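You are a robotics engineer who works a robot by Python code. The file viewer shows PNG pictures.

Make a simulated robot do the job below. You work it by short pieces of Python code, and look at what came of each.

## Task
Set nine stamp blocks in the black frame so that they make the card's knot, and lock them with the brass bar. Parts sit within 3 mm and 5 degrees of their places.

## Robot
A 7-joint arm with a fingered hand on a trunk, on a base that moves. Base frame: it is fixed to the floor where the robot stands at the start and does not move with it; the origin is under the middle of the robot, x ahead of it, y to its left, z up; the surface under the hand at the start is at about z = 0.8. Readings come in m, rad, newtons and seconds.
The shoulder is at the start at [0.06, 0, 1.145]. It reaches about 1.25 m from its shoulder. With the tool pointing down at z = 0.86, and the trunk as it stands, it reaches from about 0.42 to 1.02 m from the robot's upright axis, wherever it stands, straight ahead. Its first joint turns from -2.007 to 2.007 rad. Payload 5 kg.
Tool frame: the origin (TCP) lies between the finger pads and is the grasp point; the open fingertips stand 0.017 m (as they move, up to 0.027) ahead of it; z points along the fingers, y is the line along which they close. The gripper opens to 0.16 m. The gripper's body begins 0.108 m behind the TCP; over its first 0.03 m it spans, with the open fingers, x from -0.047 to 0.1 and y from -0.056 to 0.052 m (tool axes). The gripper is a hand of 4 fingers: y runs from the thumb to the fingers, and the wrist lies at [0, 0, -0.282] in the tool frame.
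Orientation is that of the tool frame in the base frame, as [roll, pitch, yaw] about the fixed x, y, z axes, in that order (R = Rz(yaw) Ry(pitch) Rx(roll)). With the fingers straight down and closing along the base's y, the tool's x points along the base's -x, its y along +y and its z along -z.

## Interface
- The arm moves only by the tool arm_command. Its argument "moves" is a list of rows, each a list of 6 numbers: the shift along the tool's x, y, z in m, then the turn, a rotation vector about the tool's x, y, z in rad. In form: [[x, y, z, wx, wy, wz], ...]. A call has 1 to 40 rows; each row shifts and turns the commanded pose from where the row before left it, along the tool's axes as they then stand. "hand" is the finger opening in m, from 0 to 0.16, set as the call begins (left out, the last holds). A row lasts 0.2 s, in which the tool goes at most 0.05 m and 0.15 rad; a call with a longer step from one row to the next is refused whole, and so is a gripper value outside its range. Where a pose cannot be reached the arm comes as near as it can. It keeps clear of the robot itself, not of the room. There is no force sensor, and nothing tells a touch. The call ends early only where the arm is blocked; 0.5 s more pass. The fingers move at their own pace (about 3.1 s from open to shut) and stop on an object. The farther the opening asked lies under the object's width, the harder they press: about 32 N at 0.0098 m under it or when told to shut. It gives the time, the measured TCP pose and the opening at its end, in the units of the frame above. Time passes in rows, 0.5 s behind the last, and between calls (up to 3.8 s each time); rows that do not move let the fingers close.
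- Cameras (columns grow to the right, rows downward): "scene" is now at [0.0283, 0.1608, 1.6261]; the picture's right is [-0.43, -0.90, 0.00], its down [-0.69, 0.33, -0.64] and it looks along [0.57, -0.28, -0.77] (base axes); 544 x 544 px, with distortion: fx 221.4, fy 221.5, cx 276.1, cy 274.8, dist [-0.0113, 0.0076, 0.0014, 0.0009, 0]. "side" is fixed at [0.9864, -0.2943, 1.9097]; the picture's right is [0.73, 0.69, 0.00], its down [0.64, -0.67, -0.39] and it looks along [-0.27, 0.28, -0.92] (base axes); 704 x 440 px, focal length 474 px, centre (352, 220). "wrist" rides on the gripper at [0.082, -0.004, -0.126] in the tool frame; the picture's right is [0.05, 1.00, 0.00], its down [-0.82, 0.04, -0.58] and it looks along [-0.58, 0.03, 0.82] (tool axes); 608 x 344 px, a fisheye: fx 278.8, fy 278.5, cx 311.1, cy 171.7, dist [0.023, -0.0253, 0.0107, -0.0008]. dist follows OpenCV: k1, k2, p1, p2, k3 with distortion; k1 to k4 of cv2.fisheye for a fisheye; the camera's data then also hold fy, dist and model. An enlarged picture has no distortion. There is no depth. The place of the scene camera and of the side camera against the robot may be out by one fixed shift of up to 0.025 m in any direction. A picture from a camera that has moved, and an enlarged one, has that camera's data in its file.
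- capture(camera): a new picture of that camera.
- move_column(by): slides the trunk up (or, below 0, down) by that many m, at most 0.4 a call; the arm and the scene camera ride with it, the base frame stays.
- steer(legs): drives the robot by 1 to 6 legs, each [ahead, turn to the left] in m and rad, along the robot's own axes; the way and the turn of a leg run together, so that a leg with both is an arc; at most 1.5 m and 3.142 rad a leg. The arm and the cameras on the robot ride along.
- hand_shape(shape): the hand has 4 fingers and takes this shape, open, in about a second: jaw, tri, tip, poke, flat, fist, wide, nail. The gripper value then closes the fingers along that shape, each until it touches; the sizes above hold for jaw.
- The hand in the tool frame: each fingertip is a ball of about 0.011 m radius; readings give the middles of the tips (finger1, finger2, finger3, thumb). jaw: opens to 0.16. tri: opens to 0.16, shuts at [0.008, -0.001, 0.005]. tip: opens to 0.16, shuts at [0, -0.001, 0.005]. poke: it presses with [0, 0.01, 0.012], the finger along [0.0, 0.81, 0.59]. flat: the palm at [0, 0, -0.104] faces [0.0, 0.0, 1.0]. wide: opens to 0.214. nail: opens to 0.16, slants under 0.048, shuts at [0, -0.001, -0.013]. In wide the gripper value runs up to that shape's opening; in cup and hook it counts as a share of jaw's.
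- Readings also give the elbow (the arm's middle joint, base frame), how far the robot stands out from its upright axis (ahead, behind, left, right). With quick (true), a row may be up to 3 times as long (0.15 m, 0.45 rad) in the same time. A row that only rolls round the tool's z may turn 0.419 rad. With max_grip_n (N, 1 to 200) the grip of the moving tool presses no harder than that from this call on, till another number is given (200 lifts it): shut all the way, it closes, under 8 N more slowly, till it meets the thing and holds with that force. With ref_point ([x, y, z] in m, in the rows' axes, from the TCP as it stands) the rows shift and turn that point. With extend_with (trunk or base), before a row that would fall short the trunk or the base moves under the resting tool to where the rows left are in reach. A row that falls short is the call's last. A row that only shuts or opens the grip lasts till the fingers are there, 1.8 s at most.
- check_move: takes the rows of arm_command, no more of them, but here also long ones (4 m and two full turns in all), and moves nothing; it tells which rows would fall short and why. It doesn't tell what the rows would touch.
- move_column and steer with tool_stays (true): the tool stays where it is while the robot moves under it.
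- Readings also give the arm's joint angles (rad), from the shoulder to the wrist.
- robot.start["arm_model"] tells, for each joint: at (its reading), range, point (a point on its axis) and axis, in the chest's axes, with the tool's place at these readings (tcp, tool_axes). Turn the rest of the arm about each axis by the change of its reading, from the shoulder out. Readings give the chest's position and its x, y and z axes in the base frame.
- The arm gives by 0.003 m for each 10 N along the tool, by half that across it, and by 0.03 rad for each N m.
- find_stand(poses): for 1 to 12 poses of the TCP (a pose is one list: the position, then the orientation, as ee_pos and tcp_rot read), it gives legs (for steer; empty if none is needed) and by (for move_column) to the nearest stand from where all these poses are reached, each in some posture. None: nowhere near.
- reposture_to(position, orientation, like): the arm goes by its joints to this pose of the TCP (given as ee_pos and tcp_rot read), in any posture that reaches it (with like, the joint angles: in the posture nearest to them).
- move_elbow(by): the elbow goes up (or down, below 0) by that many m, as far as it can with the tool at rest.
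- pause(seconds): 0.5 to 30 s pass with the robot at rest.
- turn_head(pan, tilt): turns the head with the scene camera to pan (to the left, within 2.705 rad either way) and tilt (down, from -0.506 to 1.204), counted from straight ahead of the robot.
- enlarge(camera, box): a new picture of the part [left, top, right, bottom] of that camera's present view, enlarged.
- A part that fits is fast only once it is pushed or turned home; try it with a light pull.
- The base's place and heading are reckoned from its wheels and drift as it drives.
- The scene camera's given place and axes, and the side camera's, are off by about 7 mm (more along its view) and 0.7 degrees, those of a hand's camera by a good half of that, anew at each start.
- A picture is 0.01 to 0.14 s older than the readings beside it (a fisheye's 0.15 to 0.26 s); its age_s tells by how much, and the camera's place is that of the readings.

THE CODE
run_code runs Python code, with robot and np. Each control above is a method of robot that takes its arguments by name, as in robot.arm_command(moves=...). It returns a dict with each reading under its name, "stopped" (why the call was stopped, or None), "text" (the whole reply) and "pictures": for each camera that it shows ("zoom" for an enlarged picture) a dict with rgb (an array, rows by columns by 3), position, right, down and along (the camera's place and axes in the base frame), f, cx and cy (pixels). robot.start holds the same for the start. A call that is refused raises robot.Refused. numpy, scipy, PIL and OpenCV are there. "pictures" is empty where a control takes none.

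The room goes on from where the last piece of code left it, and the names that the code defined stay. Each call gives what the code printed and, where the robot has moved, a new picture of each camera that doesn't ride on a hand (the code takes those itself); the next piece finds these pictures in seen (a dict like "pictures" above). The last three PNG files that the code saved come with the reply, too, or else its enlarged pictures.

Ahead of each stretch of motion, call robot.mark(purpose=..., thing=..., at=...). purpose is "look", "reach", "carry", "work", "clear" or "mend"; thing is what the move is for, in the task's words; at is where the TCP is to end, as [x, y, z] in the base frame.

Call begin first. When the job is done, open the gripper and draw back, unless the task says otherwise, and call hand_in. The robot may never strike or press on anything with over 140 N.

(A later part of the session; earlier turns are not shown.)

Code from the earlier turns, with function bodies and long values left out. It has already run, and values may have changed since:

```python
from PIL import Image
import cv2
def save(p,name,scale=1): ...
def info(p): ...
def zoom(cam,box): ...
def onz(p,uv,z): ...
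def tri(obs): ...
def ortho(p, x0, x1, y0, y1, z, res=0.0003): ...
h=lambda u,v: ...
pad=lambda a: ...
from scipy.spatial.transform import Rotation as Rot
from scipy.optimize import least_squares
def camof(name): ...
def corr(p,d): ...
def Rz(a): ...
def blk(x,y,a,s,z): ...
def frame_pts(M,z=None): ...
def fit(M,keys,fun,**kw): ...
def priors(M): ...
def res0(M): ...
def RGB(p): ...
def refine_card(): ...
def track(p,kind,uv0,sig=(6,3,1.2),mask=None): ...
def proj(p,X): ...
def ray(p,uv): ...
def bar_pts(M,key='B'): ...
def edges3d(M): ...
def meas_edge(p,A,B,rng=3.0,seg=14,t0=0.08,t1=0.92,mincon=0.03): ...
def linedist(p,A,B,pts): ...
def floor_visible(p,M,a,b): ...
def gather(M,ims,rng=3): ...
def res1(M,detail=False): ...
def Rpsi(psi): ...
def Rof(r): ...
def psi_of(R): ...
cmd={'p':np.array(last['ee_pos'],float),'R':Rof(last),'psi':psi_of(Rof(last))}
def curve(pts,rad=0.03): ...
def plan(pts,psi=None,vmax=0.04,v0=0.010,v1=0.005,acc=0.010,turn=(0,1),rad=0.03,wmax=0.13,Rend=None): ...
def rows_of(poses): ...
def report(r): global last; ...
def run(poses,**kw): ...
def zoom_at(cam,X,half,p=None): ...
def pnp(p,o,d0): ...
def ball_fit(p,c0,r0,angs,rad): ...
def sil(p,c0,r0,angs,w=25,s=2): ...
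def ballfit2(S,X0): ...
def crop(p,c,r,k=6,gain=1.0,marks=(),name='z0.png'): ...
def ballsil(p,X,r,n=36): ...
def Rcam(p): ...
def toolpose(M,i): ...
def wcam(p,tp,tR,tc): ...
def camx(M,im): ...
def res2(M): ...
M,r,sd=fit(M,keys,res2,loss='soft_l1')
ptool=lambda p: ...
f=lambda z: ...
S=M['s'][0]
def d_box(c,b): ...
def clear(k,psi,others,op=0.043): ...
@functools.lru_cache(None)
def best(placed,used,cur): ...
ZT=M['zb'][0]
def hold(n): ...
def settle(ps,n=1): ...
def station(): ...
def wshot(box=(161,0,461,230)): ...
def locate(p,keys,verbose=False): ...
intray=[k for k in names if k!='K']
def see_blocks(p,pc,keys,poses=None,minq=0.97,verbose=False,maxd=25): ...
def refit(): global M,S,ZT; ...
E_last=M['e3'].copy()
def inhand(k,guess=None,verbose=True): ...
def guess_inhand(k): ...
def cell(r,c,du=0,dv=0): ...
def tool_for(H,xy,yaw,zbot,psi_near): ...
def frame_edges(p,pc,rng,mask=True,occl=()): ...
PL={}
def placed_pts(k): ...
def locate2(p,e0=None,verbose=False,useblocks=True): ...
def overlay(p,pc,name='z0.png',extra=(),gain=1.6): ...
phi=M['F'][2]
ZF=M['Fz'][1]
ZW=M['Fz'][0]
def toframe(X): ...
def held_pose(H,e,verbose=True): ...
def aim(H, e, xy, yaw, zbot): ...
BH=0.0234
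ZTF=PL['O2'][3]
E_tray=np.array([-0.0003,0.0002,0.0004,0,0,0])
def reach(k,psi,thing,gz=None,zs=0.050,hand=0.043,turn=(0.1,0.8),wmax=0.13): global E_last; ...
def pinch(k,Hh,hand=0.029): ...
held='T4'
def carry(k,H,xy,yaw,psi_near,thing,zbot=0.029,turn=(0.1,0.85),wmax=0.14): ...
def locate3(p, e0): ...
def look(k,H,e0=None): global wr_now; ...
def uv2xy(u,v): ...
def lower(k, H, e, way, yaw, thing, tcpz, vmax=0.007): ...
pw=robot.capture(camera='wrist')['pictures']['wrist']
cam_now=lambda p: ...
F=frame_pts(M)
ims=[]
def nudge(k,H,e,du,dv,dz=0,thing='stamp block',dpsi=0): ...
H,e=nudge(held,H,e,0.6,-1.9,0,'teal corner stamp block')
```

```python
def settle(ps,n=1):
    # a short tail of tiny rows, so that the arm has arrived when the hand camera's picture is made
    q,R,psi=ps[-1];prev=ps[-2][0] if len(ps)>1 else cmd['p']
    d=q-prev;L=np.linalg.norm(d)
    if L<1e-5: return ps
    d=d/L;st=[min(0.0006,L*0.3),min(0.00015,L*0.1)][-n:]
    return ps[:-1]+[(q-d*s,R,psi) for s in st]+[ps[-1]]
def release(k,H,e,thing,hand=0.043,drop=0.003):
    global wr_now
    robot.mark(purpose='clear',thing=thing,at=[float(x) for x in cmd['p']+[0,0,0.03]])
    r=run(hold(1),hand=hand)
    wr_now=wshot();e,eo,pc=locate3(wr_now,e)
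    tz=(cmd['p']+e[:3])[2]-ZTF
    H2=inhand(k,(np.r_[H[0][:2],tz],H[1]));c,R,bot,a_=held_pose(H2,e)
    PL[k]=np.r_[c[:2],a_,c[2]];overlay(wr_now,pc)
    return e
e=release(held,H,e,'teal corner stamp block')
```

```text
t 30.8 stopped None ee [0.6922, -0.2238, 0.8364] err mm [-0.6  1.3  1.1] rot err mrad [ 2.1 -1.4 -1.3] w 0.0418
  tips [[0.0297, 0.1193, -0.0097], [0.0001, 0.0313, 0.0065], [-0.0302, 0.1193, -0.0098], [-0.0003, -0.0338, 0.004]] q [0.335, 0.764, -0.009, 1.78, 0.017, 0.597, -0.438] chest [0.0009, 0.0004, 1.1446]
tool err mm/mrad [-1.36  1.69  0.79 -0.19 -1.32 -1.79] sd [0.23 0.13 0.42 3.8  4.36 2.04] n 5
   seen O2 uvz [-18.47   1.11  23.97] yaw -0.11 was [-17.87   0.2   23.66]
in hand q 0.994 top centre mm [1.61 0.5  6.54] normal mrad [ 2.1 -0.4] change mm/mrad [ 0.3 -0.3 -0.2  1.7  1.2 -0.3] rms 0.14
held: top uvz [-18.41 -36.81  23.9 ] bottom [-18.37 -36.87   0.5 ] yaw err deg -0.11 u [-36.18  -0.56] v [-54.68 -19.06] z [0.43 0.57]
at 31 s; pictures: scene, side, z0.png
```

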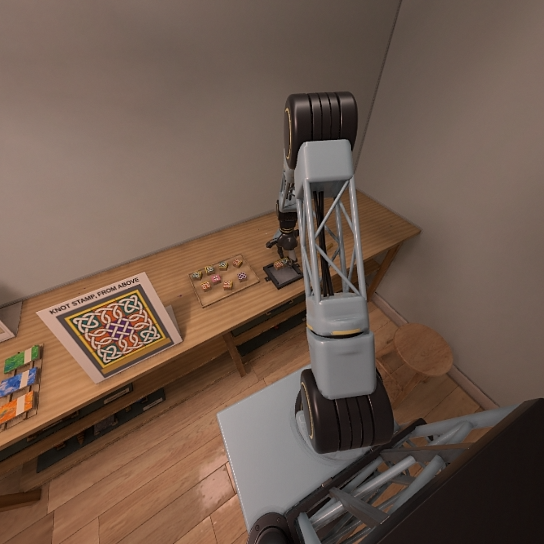

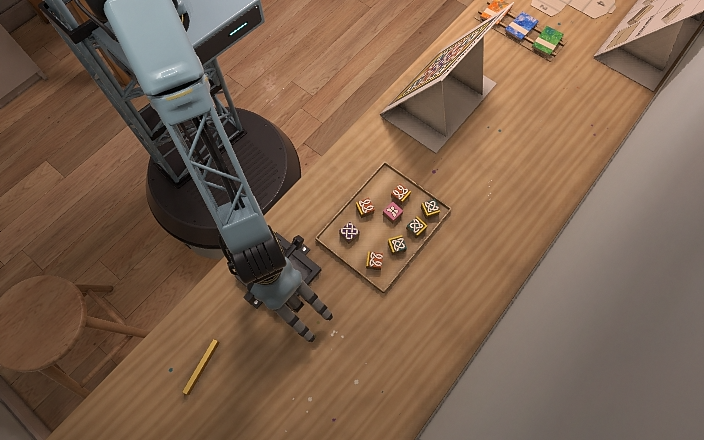

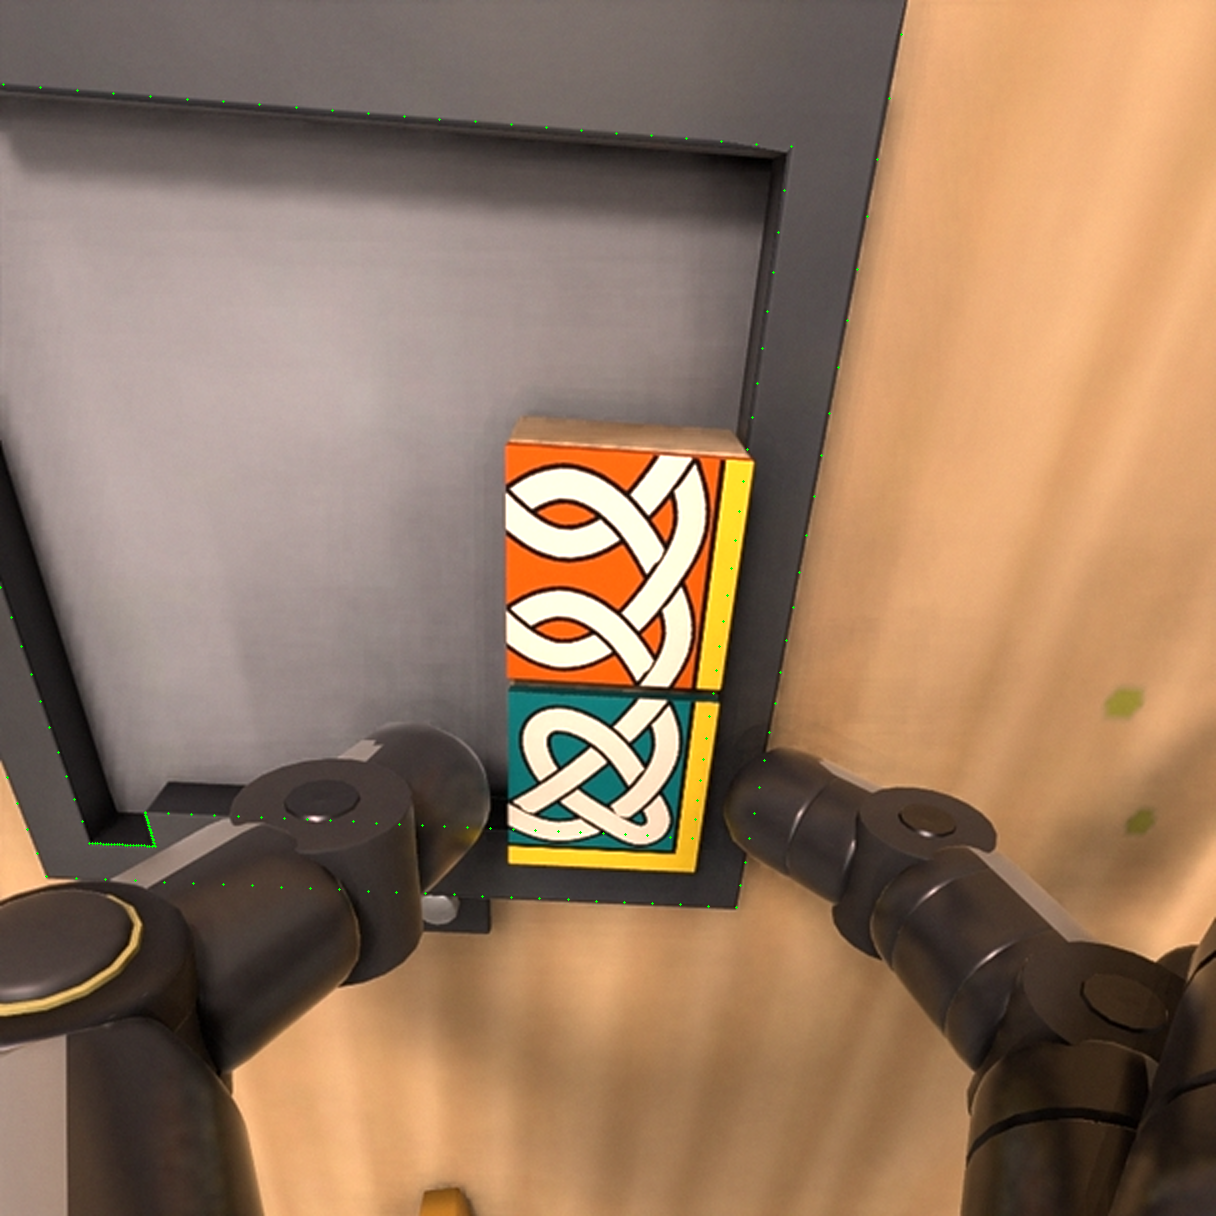

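```python
GZ=0.0052
def reach(k,psi,thing,gz=None,zs=0.050,turn=(0.1,0.8),wmax=0.13):
    global E_last
    gz=GZ if gz is None else gz
    tgt=np.r_[M[k][:2],ZT+gz]-E_tray[:3];zc_=ZT+zs
    ps=plan([np.r_[cmd['p'][:2],zc_],np.r_[tgt[:2],zc_],tgt],psi,vmax=0.045,v0=0.010,v1=0.003,acc=0.005,rad=[0.022,0.020],turn=turn,wmax=wmax)
    robot.mark(purpose='reach',thing=thing,at=[float(x) for x in tgt])
    r=run(settle(ps,1));E_last=E_tray.copy()
    p=wshot();e,o=locate(p,intray)
    tp,tR=cmd['p']+e[:3],Rot.from_rotvec(e[3:]).as_matrix()@cmd['R']
    G=(tR.T@(np.r_[M[k][:2],ZT]-tp),tR.T@Rz(M[k][2]))
    Hh=inhand(k,G);save(p,'z0.png',2)
    ok=abs(Hh[0][0])<0.0025 and abs(Hh[0][1])<0.0025 and -0.002<Hh[0][2]-gz<0.0018
    return Hh,ok
def side_check(name='z2.png',update=True):
    p=zoom('side',[220,238,337,311]);pc=corr(p,M['side'])
    o=see_blocks(p,pc,list(PL),poses={k:placed_pts(k) for k in PL},minq=0.93)
    for k,uv in o.items():
        x=least_squares(lambda x:(proj(pc,blk(x[0],x[1],x[2],S,ZF+0.0238))-uv).ravel(),PL[k][:3],x_scale=0.001).x
        print('   side',k,'uv',np.round(toframe(np.r_[x[:2],0])[0,:2]*1e3,2),'yaw',round(np.degrees((x[2]-phi+np.pi/4)%(np.pi/2)-np.pi/4),2),'was',np.round(toframe(PL[k][[0,1,3]])[0]*1e3,2))
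        if update: PL[k]=np.r_[x,ZF+0.0238]
    save(p,name,2);return p
held='O3'
H,ok=reach(held,M[held][2]-np.pi/2,'orange edge stamp block')
print(ok)
if ok:
    H=pinch(held,H);save(wshot(),'z1.png',2)
side_check();
```

```text
t 34.8 stopped None ee [0.6817, 0.0755, 0.8335] err mm [ 0.6 -0.2  0.2] rot err mrad [-0.3 -2.1 -4.2] w 0.0422
  tips [[0.0295, 0.1244, -0.0147], [0.0001, 0.0313, 0.0065], [-0.0294, 0.125, -0.0143], [-0.0003, -0.0338, 0.004]] q [0.052, 0.726, 0.22, 1.906, -0.284, 0.536, -0.798] chest [0.0008, 0.0005, 1.1446]
tool err mm/mrad [ 0.32 -0.68 -0.01  0.86 -0.33 -1.36] rms 0.04 ['O3']
in hand q 0.977 top centre mm [0.89 0.5  4.95] normal mrad [-0.6  1.4] change mm/mrad [-0.  -0.1  0.2  0.5  0.6  0.3] rms 0.16
True
t 35.9 stopped None ee [0.6817, 0.0753, 0.8334] err mm [ 0.6 -0.4  0.1] rot err mrad [-0.3 -2.1 -4.2] w 0.0344
  tips [[0.0299, 0.1141, -0.0061], [-0.0002, 0.0259, 0.0059], [-0.0296, 0.1142, -0.0063], [0.0001, -0.0282, 0.0042]] q [0.051, 0.726, 0.22, 1.906, -0.284, 0.536, -0.798] chest [0.0009, 0.0005, 1.1446]
in hand q 0.971 top centre mm [0.64 0.28 4.41] normal mrad [  3.5 -10.3] change mm/mrad [ -0.2  -0.2  -0.5 -11.7  -4.1  -1. ] rms 0.19
   side O2 uv [-18.27   1.31] yaw -0.06 was [-17.87   0.2   23.66]
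   side T4 uv [-18.16 -36.59] yaw -0.08 was [-18.41 -36.81  23.9 ]
at 36 s; pictures: scene, side, z0.png, z1.png, z2.png
```

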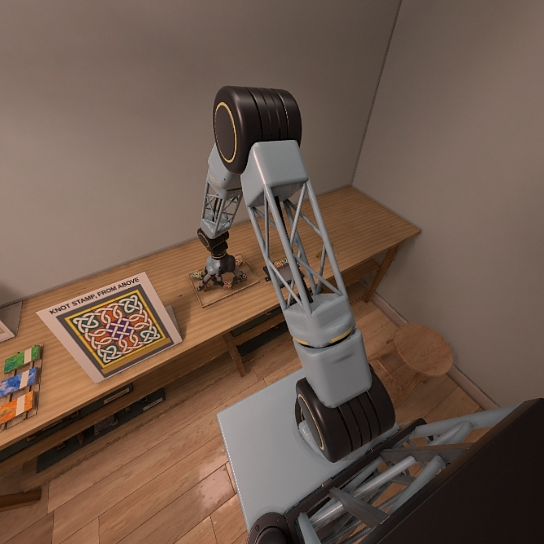

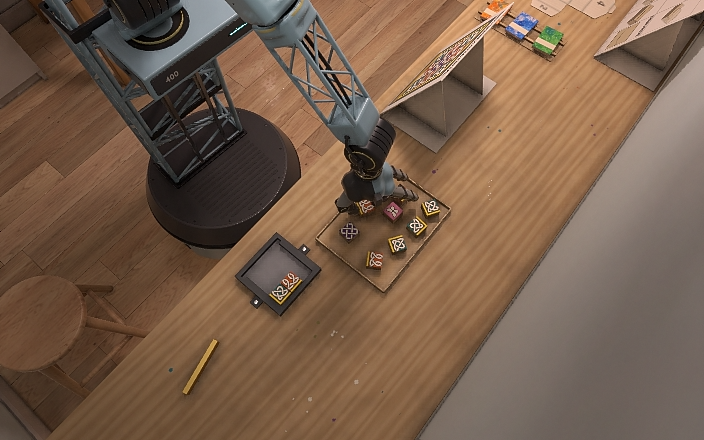

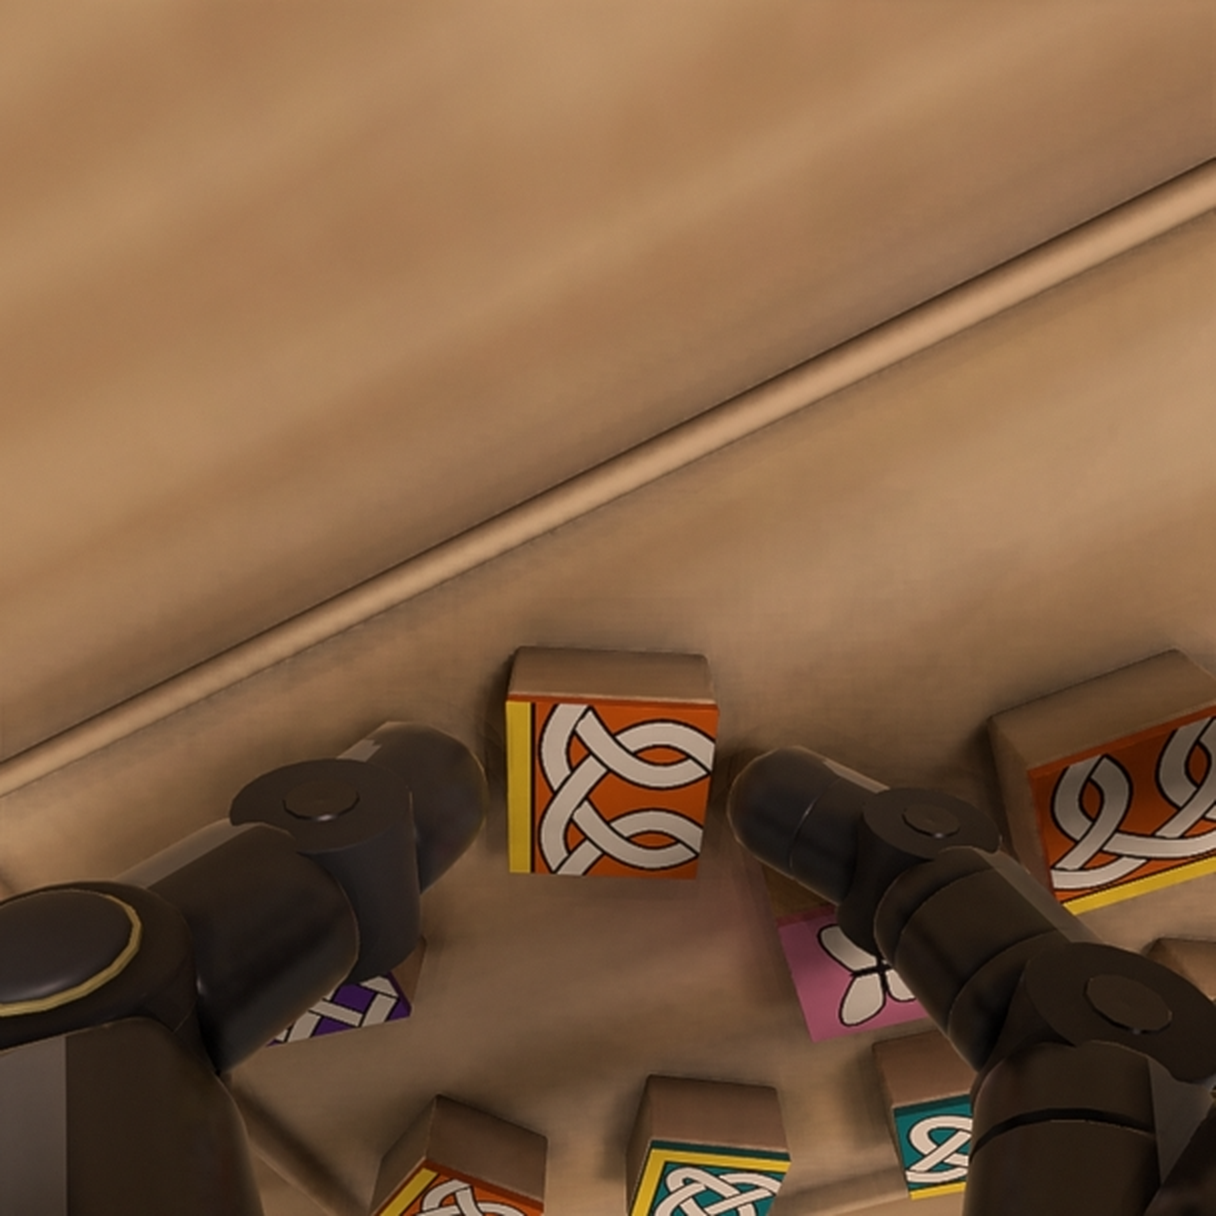

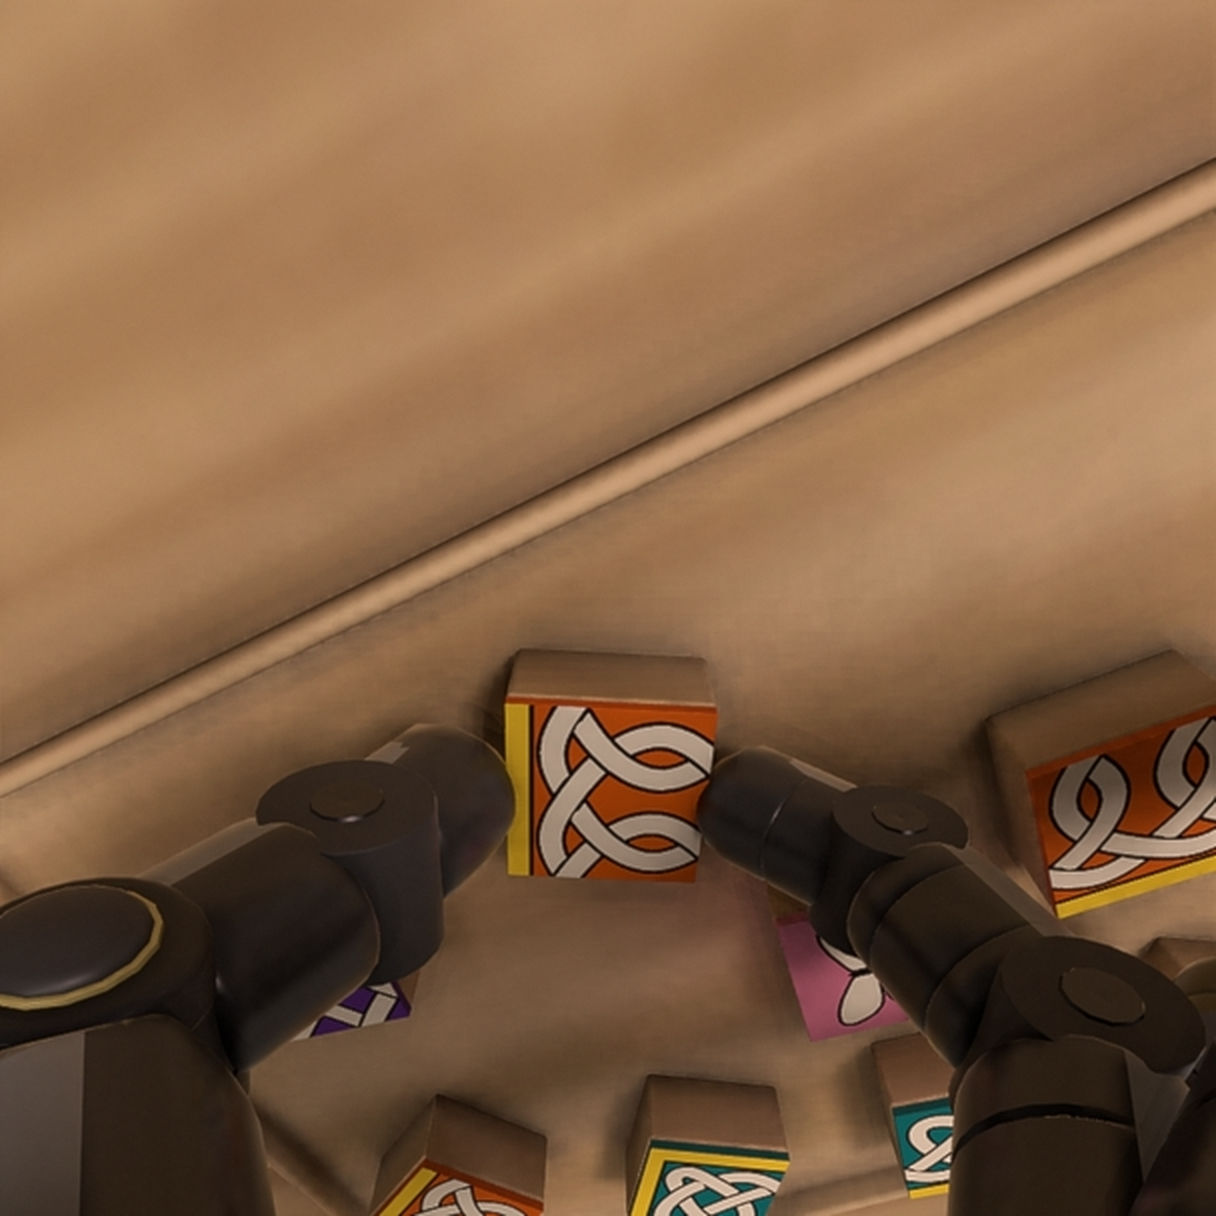

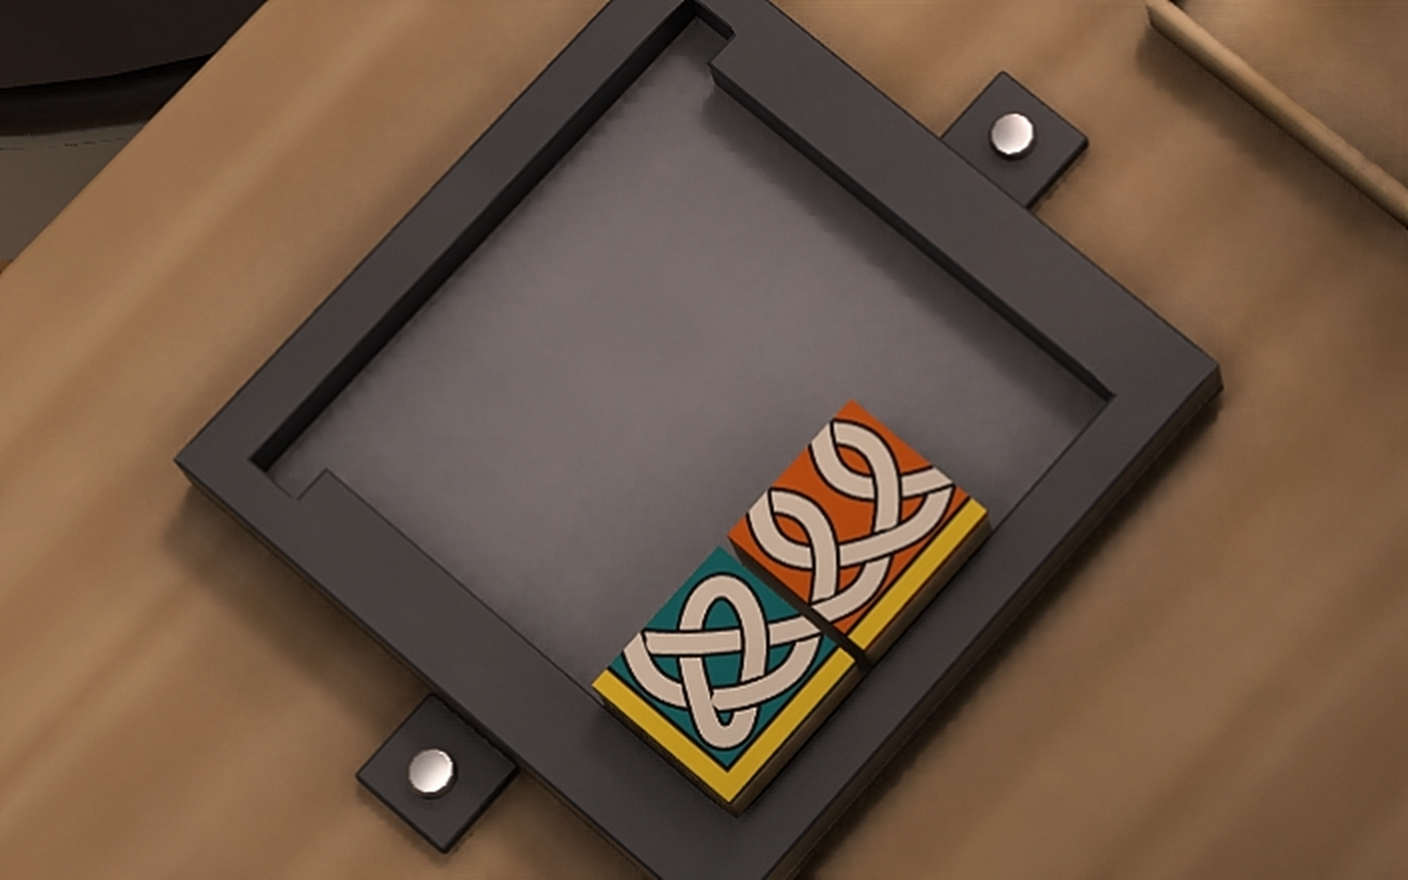

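```python
def carry(k,H,uv,yaw,psi_near,thing,zbot,E,turn=(0.1,0.8),wmax=0.14):
    tgt,psi=tool_for(H,uv2xy(*uv),yaw-E[5],ZF+zbot,psi_near);tgt=tgt-E[:3]
    zc_=ZT+BH+H[0][2]+0.022
    ps=plan([np.r_[cmd['p'][:2],zc_],np.r_[tgt[:2],zc_],tgt],psi,vmax=0.04,v0=0.009,v1=0.002,acc=0.004,rad=[0.018,0.026],turn=turn,wmax=wmax)
    print(len(ps),'rows',np.round(tgt,4),round(np.degrees(psi),1),'last',np.round([(q[0]-tgt)*1e3 for q in ps[-5:]],1).tolist())
    robot.mark(purpose='carry',thing=thing,at=[float(x) for x in tgt-[0,0,zbot-0.003]])
    r=run(settle(ps,2))
    return look(k,H,E)
E4=np.array([0.0002,0.0001,0.0001,0,0,0]);E86=np.array([-0.0014,0.0015,0.0007,0,0,0])
intray.remove(held)
H,e=carry(held,H,(-58.0,-35.3),phi+np.pi/2,phi,'orange edge stamp block',0.018,E4)
```

```text
17 rows [ 0.6526 -0.2238  0.8513] 4.3 last [[1.8, 19.2, 26.6], [0.5, 5.5, 21.1], [0.0, 0.4, 11.3], [0.0, 0.0, 3.8], [0.0, 0.0, 0.0]]
t 40.0 stopped None ee [0.6522, -0.2219, 0.852] err mm [-0.4  1.9  0.7] rot err mrad [-0.7  1.  -2.7] w 0.0344
  tips [[0.03, 0.0953, 0.0048], [-0.0002, 0.0259, 0.0059], [-0.0294, 0.0952, 0.0035], [0.0001, -0.0282, 0.0042]] q [0.627, 0.724, 0.346, 1.89, -0.41, 0.597, -1.662] chest [0.0, -0.0006, 1.1453]
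in hand q 0.971 top centre mm [0.68 0.34 4.18] normal mrad [  1.7 -10.3] change mm/mrad [ 0.   0.1 -0.2  0.   1.8 -0.4] rms 0.04
tool err mm/mrad [-1.39  0.21  0.74 -1.48  1.06 -2.87] sd [0.17 0.26 0.41 4.47 3.93 2.09] n 10
   seen T4 uvz [-18.54 -36.6   24.39] yaw -0.04 was [-18.16 -36.59  23.8 ]
held: top uvz [-59.67 -35.15  42.27] bottom [-59.66 -34.94  18.88] yaw err deg -0.14 u [-77.48 -41.84] v [-52.76 -17.12] z [18.71 19.04]
at 40 s; pictures: scene, side, z0.png
```

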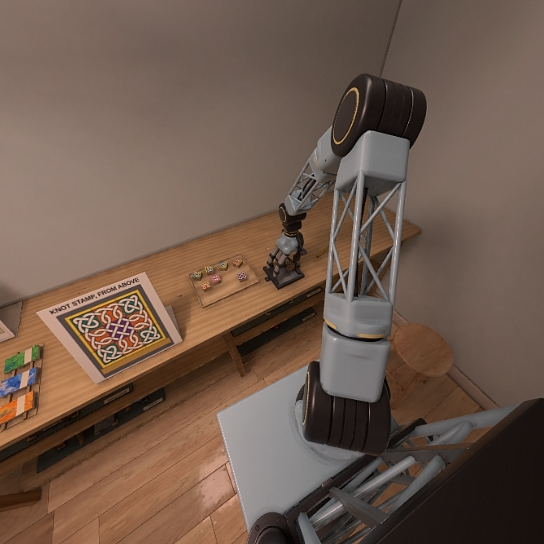

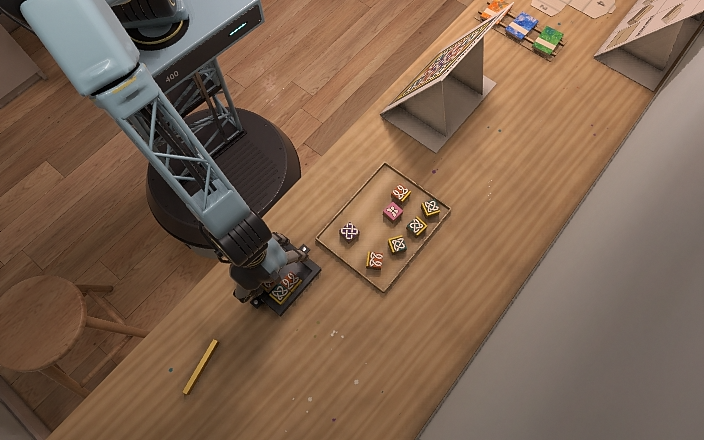

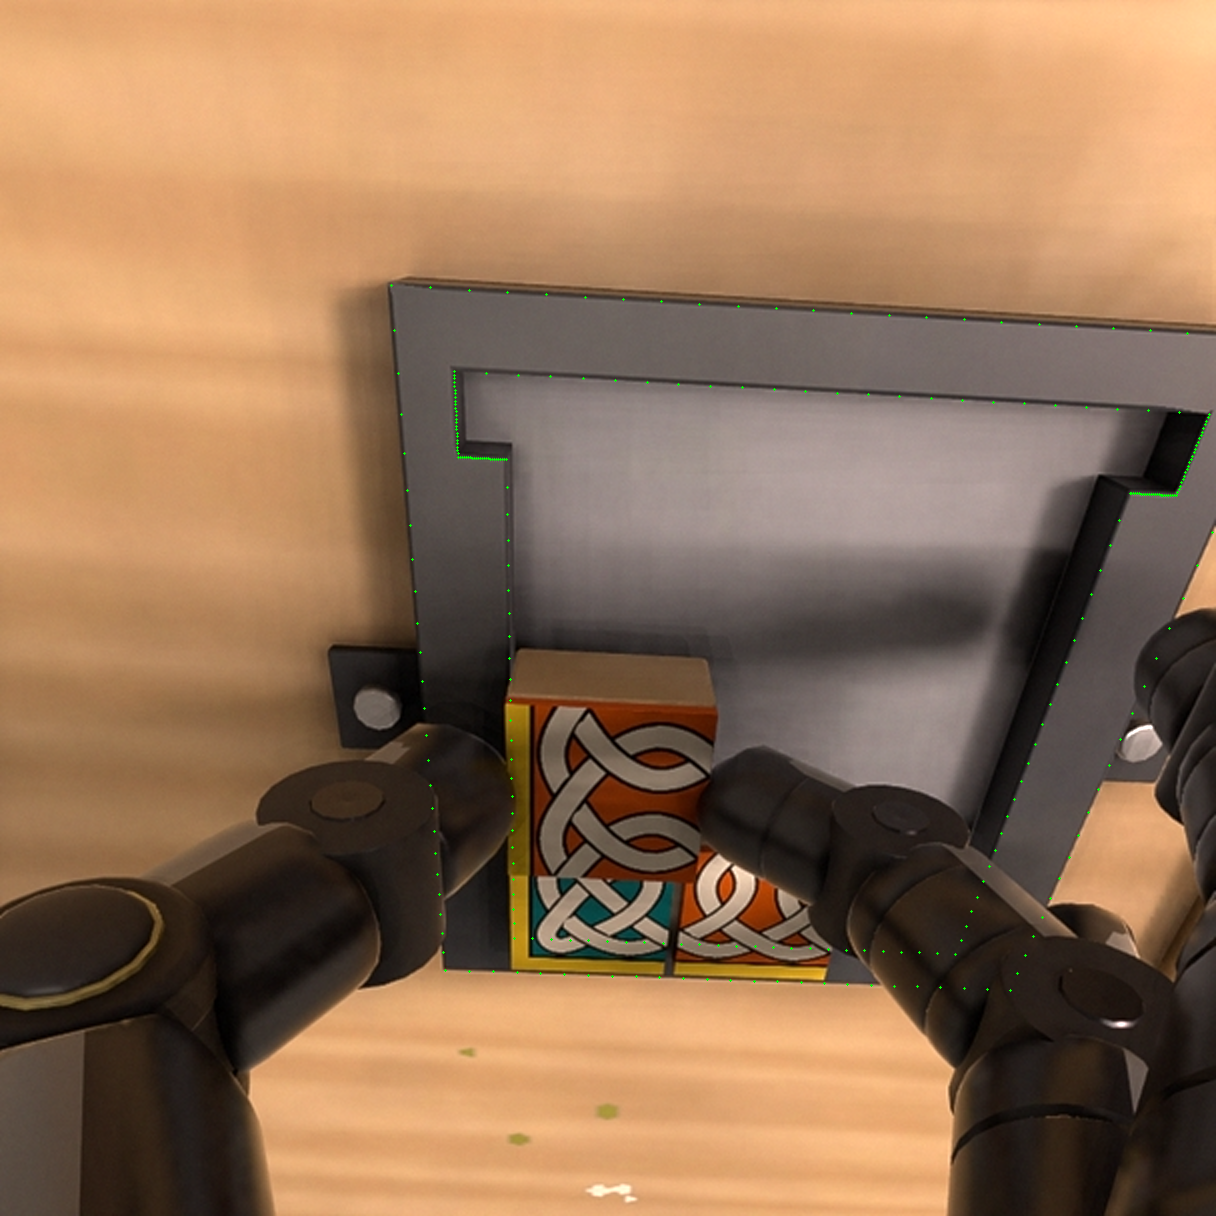

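```python
def lower(k,H,e,way,yaw,thing,tcpz,vmax=0.007,ez=0.0003):
    ee=e.copy();ee[2]=ez;pts=[]
    for u,v,z in way:
        p,psi=aim(H,ee,uv2xy(u,v),yaw,ZF+(z or 0)*1e-3)
        if z is None: p[2]=tcpz-ee[2]
        pts.append(p)
    robot.mark(purpose='carry',thing=thing,at=[float(x) for x in pts[-1]])
    ps=plan(pts,psi,vmax=vmax,v0=0.004,v1=0.0012,acc=0.0012,rad=0.003,turn=(0,0.25))
    r=run(settle(ps,2))
    return look(k,H,ee)
e[0]=-0.0007;e[1]=0.0003
H,e=lower(held,H,e,[(-56.5,-35.2,8),(-54.6,-36.7,None)],phi+np.pi/2,'orange edge stamp block',ZW+0.0176)
```

```text
t 41.9 stopped None ee [0.6576, -0.2264, 0.8359] err mm [ 0.5 -1.2  0.7] rot err mrad [-0.8  2.9 -5.2] w 0.0344
  tips [[0.03, 0.0953, 0.0048], [-0.0002, 0.0259, 0.0059], [-0.0294, 0.0952, 0.0035], [0.0001, -0.0282, 0.0042]] q [0.616, 0.756, 0.333, 1.874, -0.421, 0.583, -1.655] chest [0.0, -0.0007, 1.1453]
in hand q 0.975 top centre mm [0.71 0.35 4.13] normal mrad [  0.9 -10.5] change mm/mrad [ 0.   0.  -0.  -0.2  0.9 -0.1] rms 0.03
tool err mm/mrad [ -1.12   1.38   2.3  -27.49  -0.11  -6.67] sd [ 0.13  0.44  0.74 10.96  3.65  2.12] n 8
   seen T4 uvz [-18.43 -35.74  25.71] yaw 0.39 was [-18.16 -36.59  23.8 ]
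held: top uvz [-54.98 -35.85  27.71] bottom [-55.01 -36.25   4.31] yaw err deg -0.21 u [-72.85 -37.16] v [-54.09 -18.41] z [3.99 4.63]
at 42 s; pictures: scene, side, z0.png
```

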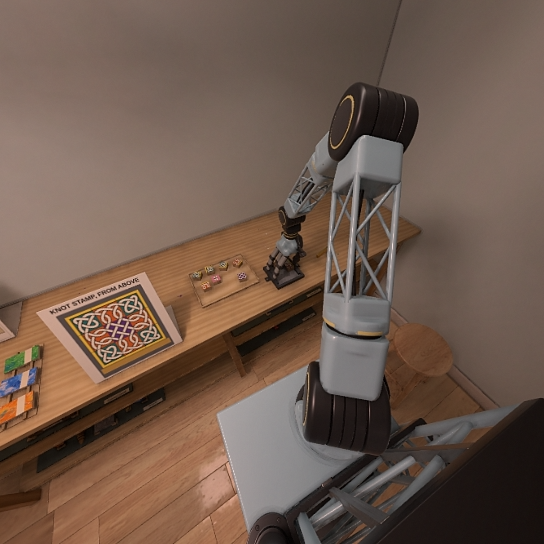

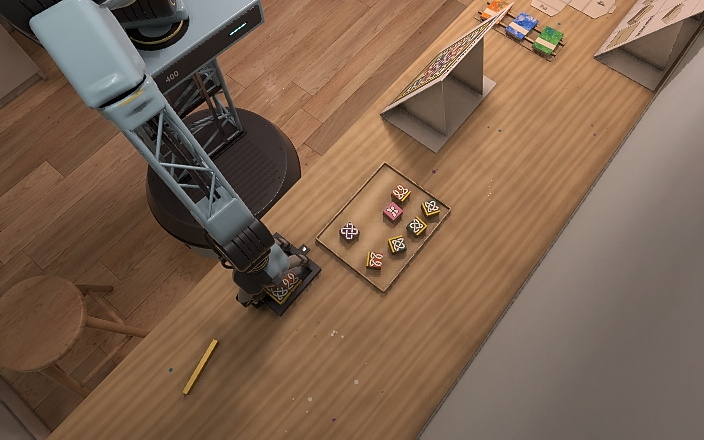

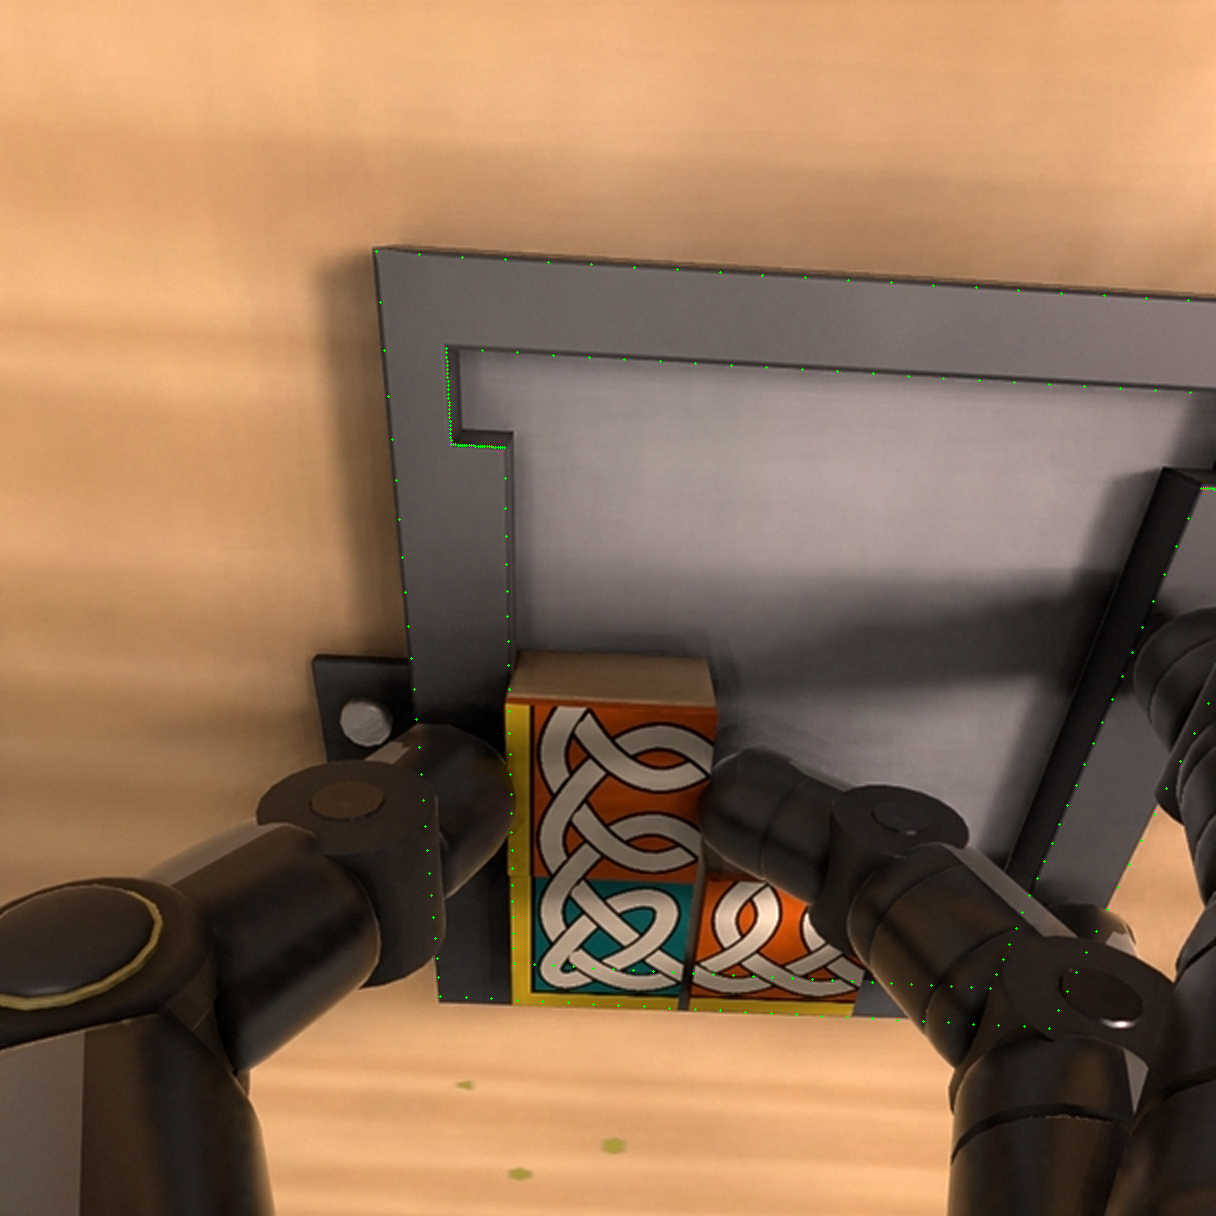

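```python
def rob(x,c=1.0): return np.sign(x)*c*np.sqrt(np.log1p((x/c)**2))
def locate3(p,e0,fixed=None):
    e=e0.copy();e[3:]=np.clip(e[3:],-0.004,0.004);E=edges3d(M)
    cam=lambda e:wcam(p,cmd['p']+e[:3],Rot.from_rotvec(e[3:]).as_matrix()@cmd['R'],M['tc'])
    occl=[np.vstack([placed_pts(k),placed_pts(k)-[0,0,BH]]) for k in PL]
    pri=lambda e:np.r_[e[:3]/0.002,e[3:5]/0.003,e[5]/0.006]
    for rng in (12,5,3):
        eo=frame_edges(p,cam(e),rng,occl=occl)
        fe=lambda e:np.concatenate([rob(linedist(cam(e),*E[k],pts)/0.8,3 if rng==12 else 1)/np.sqrt(max(1,len(pts)/2)) for k,pts in eo])
        e=least_squares(lambda e:np.r_[fe(e),pri(e)],e,x_scale=0.001).x
    e1=e.copy()
    o=see_blocks(p,cam(e),list(PL),poses={k:placed_pts(k) for k in PL},minq=0.95)
    use={k:v for k,v in o.items() if fixed is None or k in fixed}
    if use:
        fb=lambda e:np.concatenate([rob((proj(cam(e),placed_pts(k))-uv).ravel()/0.5,1.5) for k,uv in use.items()])
        e=least_squares(lambda e:np.r_[fe(e),fb(e),pri(e)],e,x_scale=0.001).x
    print('tool err edges',np.round(e1*1e3,2),'with blocks',np.round(e*1e3,2))
    pc=cam(e);SEEN.clear()
    for k,uv in o.items():
        x=least_squares(lambda x:(proj(pc,blk(x[0],x[1],x[2],S,x[3]))-uv).ravel(),PL[k],x_scale=0.001).x;SEEN[k]=x
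        print('   seen',k,'uvz',np.round(toframe(x[[0,1,3]])[0]*1e3,2),'yaw',round(np.degrees((x[2]-phi+np.pi/4)%(np.pi/2)-np.pi/4),2),'was',np.round(toframe(PL[k][[0,1,3]])[0]*1e3,2))
    return e,eo,pc
SEEN={};ZTF=ZF+0.0238
H,e=look(held,H,E4)
c,R,bot,a_=held_pose(H,e,False);q=toframe(bot)[0]*1e3
if abs(q[0]+54.5)<0.8 and q[1]<-36.1 and q[2]<4.5:
    e=release(held,H,e,'orange edge stamp block')
```

```text
in hand q 0.974 top centre mm [0.71 0.35 4.14] normal mrad [  0.9 -10.4] change mm/mrad [-0.   0.   0.   0.1  0.   0. ] rms 0.03
tool err edges [-0.92 -0.74  2.15  0.08  0.38 -2.97] with blocks [-0.82  0.16  0.48  0.99  1.33 -1.8 ]
   seen T4 uvz [-18.28 -36.61  24.  ] yaw 0.14 was [-18.16 -36.59  23.8 ]
held: top uvz [-54.77 -36.98  25.89] bottom [-54.78 -36.71   2.49] yaw err deg 0.07 u [-72.57 -36.98] v [-54.51 -18.92] z [2.28 2.7 ]
t 43.4 stopped None ee [0.6576, -0.2265, 0.836] err mm [ 0.5 -1.3  0.8] rot err mrad [-0.8  2.9 -6.2] w 0.0434
  tips [[0.0301, 0.1203, -0.0111], [-0.0001, 0.0324, 0.0065], [-0.0299, 0.1208, -0.0109], [0.0002, -0.0346, 0.0039]] q [0.616, 0.756, 0.333, 1.874, -0.421, 0.583, -1.655] chest [0.0, -0.0007, 1.1453]
tool err edges [-1.   -0.77  2.14  0.1   0.47 -3.26] with blocks [-0.9   0.16  0.46  0.84  1.52 -2.05]
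   seen T4 uvz [-18.34 -36.62  24.06] yaw 0.11 was [-18.16 -36.59  23.8 ]
in hand q 0.98 top centre mm [0.56 0.4  6.07] normal mrad [ 1.4 -1.1] change mm/mrad [-0.1  0.1 -0.1  9.3 -0.6 -1.7] rms 0.06
held: top uvz [-54.7  -36.92  23.93] bottom [-54.7  -36.87   0.53] yaw err deg 0.15 u [-72.53 -36.88] v [-54.7  -19.05] z [0.5  0.57]
at 43 s; pictures: scene, side, z0.png
```

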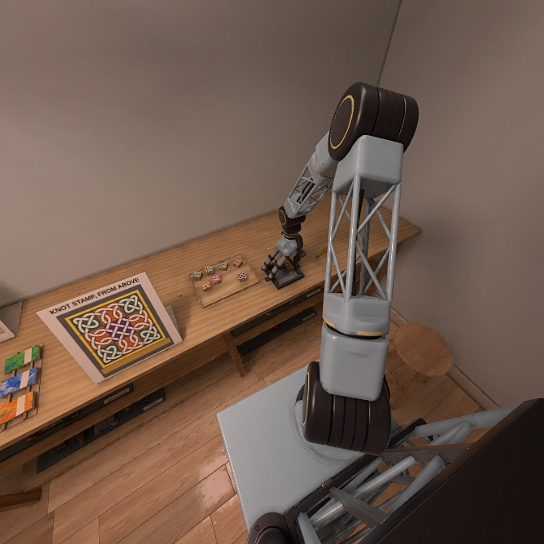

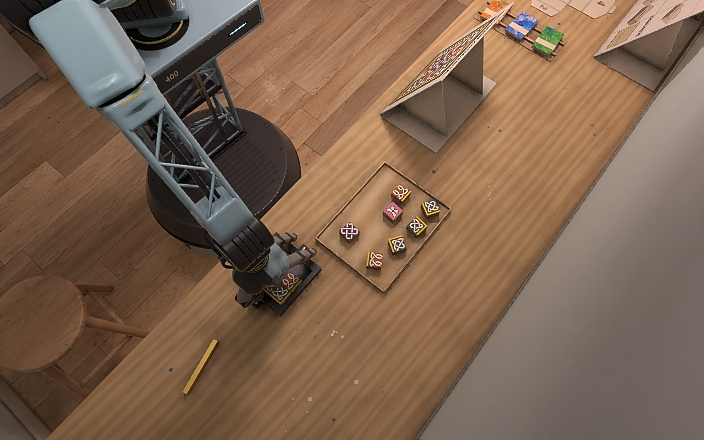

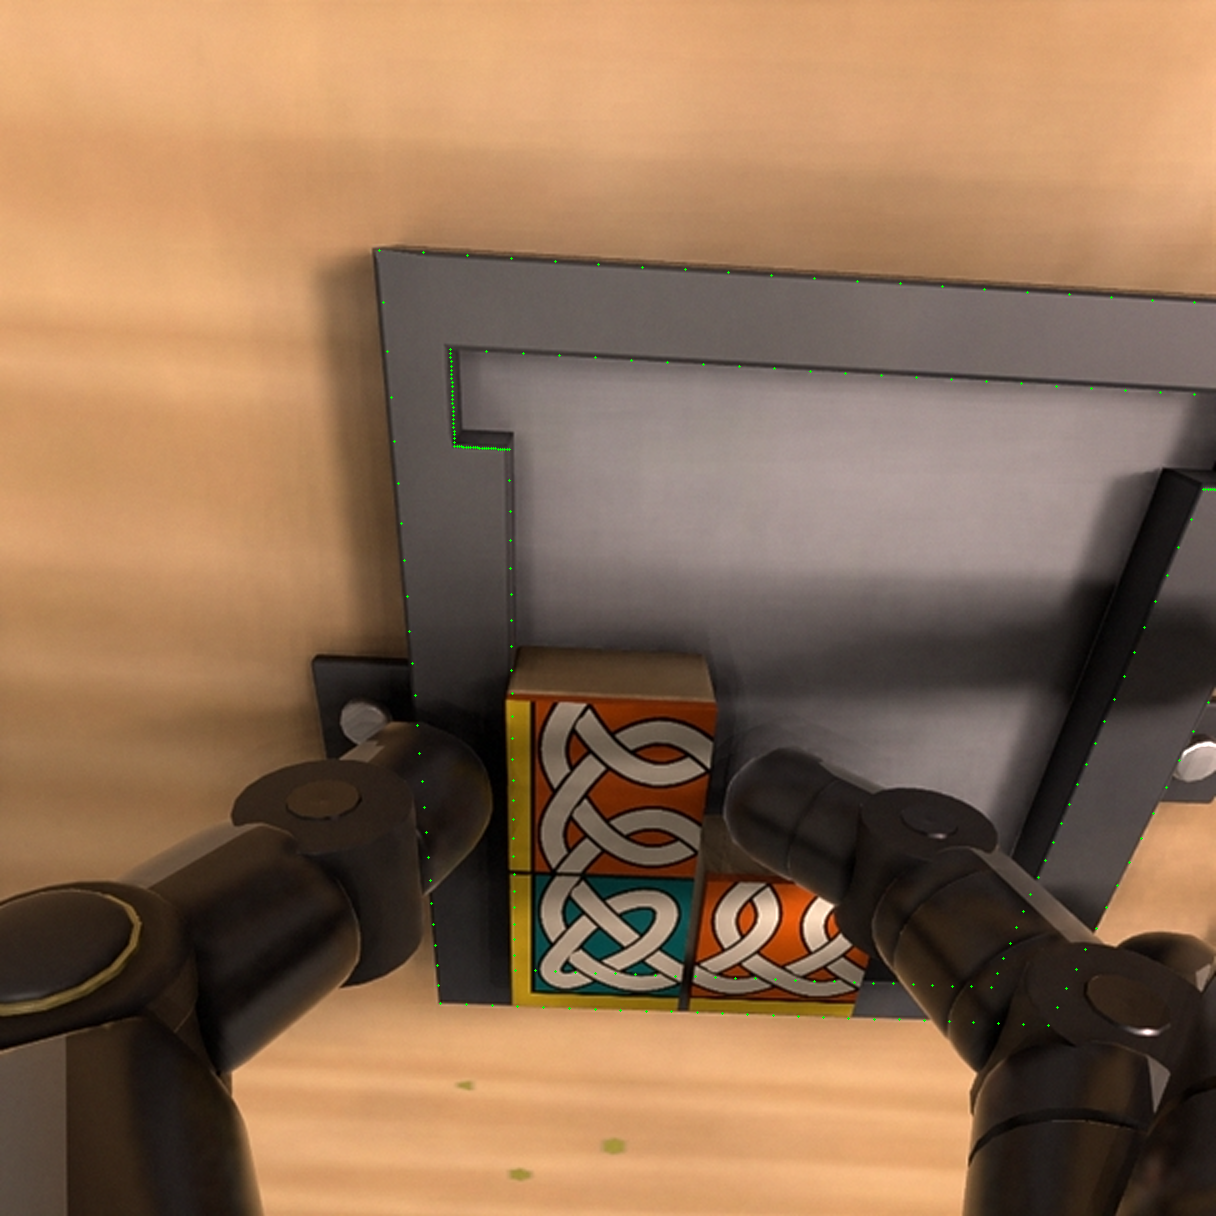

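```python
def tray_check():
    for box in ([328,205,445,278],[338,163,455,236]):
        p=zoom('side',box);pc=corr(p,M['side'])
        for k,uv in see_blocks(p,pc,intray,minq=0.98).items():
            x=least_squares(lambda x:(proj(pc,blk(*x,S,ZT))-uv).ravel(),M[k],x_scale=0.001).x
            d_=(x-M[k])*1e3
            print('   tray',k,np.round(d_,1),end=';')
            if np.abs(d_[:2]).max()>0.5 or abs(d_[2])>15: M[k]=x;print(' MOVED',end='')
    print()
tray_check()
def fetch(k,psi,thing,**kw):
    H,ok=reach(k,psi,thing,**kw);print(ok)
    if ok:
        H=pinch(k,H);save(wshot(),'z1.png',2)
    side_check()
    return H,ok
held='T3'
H,ok=fetch(held,M[held][2]-np.pi/2,'teal corner stamp block')
```

```text
tray P [0. 0. 0.];   tray O1 [-0.   0.   0.2];   tray T1 [0.  0.  0.3];   tray T2 [ 0.  -0.   0.2];   tray O4 [-0.   0.  -0.1];   tray T2 [-0.   0.1  0.2];   tray T3 [-0.   0.   0.2];
t 47.5 stopped None ee [0.802, 0.1858, 0.834] err mm [ 1.  -0.4  0.7] rot err mrad [ 1.2  2.3 -1.4] w 0.0432
  tips [[0.0298, 0.1247, -0.0153], [-0.0001, 0.0324, 0.0065], [-0.0298, 0.1235, -0.0125], [0.0002, -0.0346, 0.0039]] q [0.113, 0.986, 0.567, 1.485, -0.632, 0.86, -1.99] chest [0.0002, -0.0005, 1.1453]
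tool err mm/mrad [ 0.64 -0.38  4.09 -0.6  -0.06  0.13] rms 0.15 ['T2', 'T3']
in hand q 0.994 top centre mm [-0.16  1.02  9.08] normal mrad [ 1.7 -0.1] change mm/mrad [-0.1 -0.1  0.2  0.3 -1.2  0.9] rms 0.06
False
   side O2 uv [-18.27   1.31] yaw -0.07 was [-18.27   1.31  23.8 ]
   side T4 uv [-18.15 -36.6 ] yaw -0.09 was [-18.16 -36.59  23.8 ]
   side O3 uv [-54.58 -36.71] yaw -0.05 was [-54.7  -36.92  23.93]
at 48 s; pictures: scene, side, z0.png, z2.png
```

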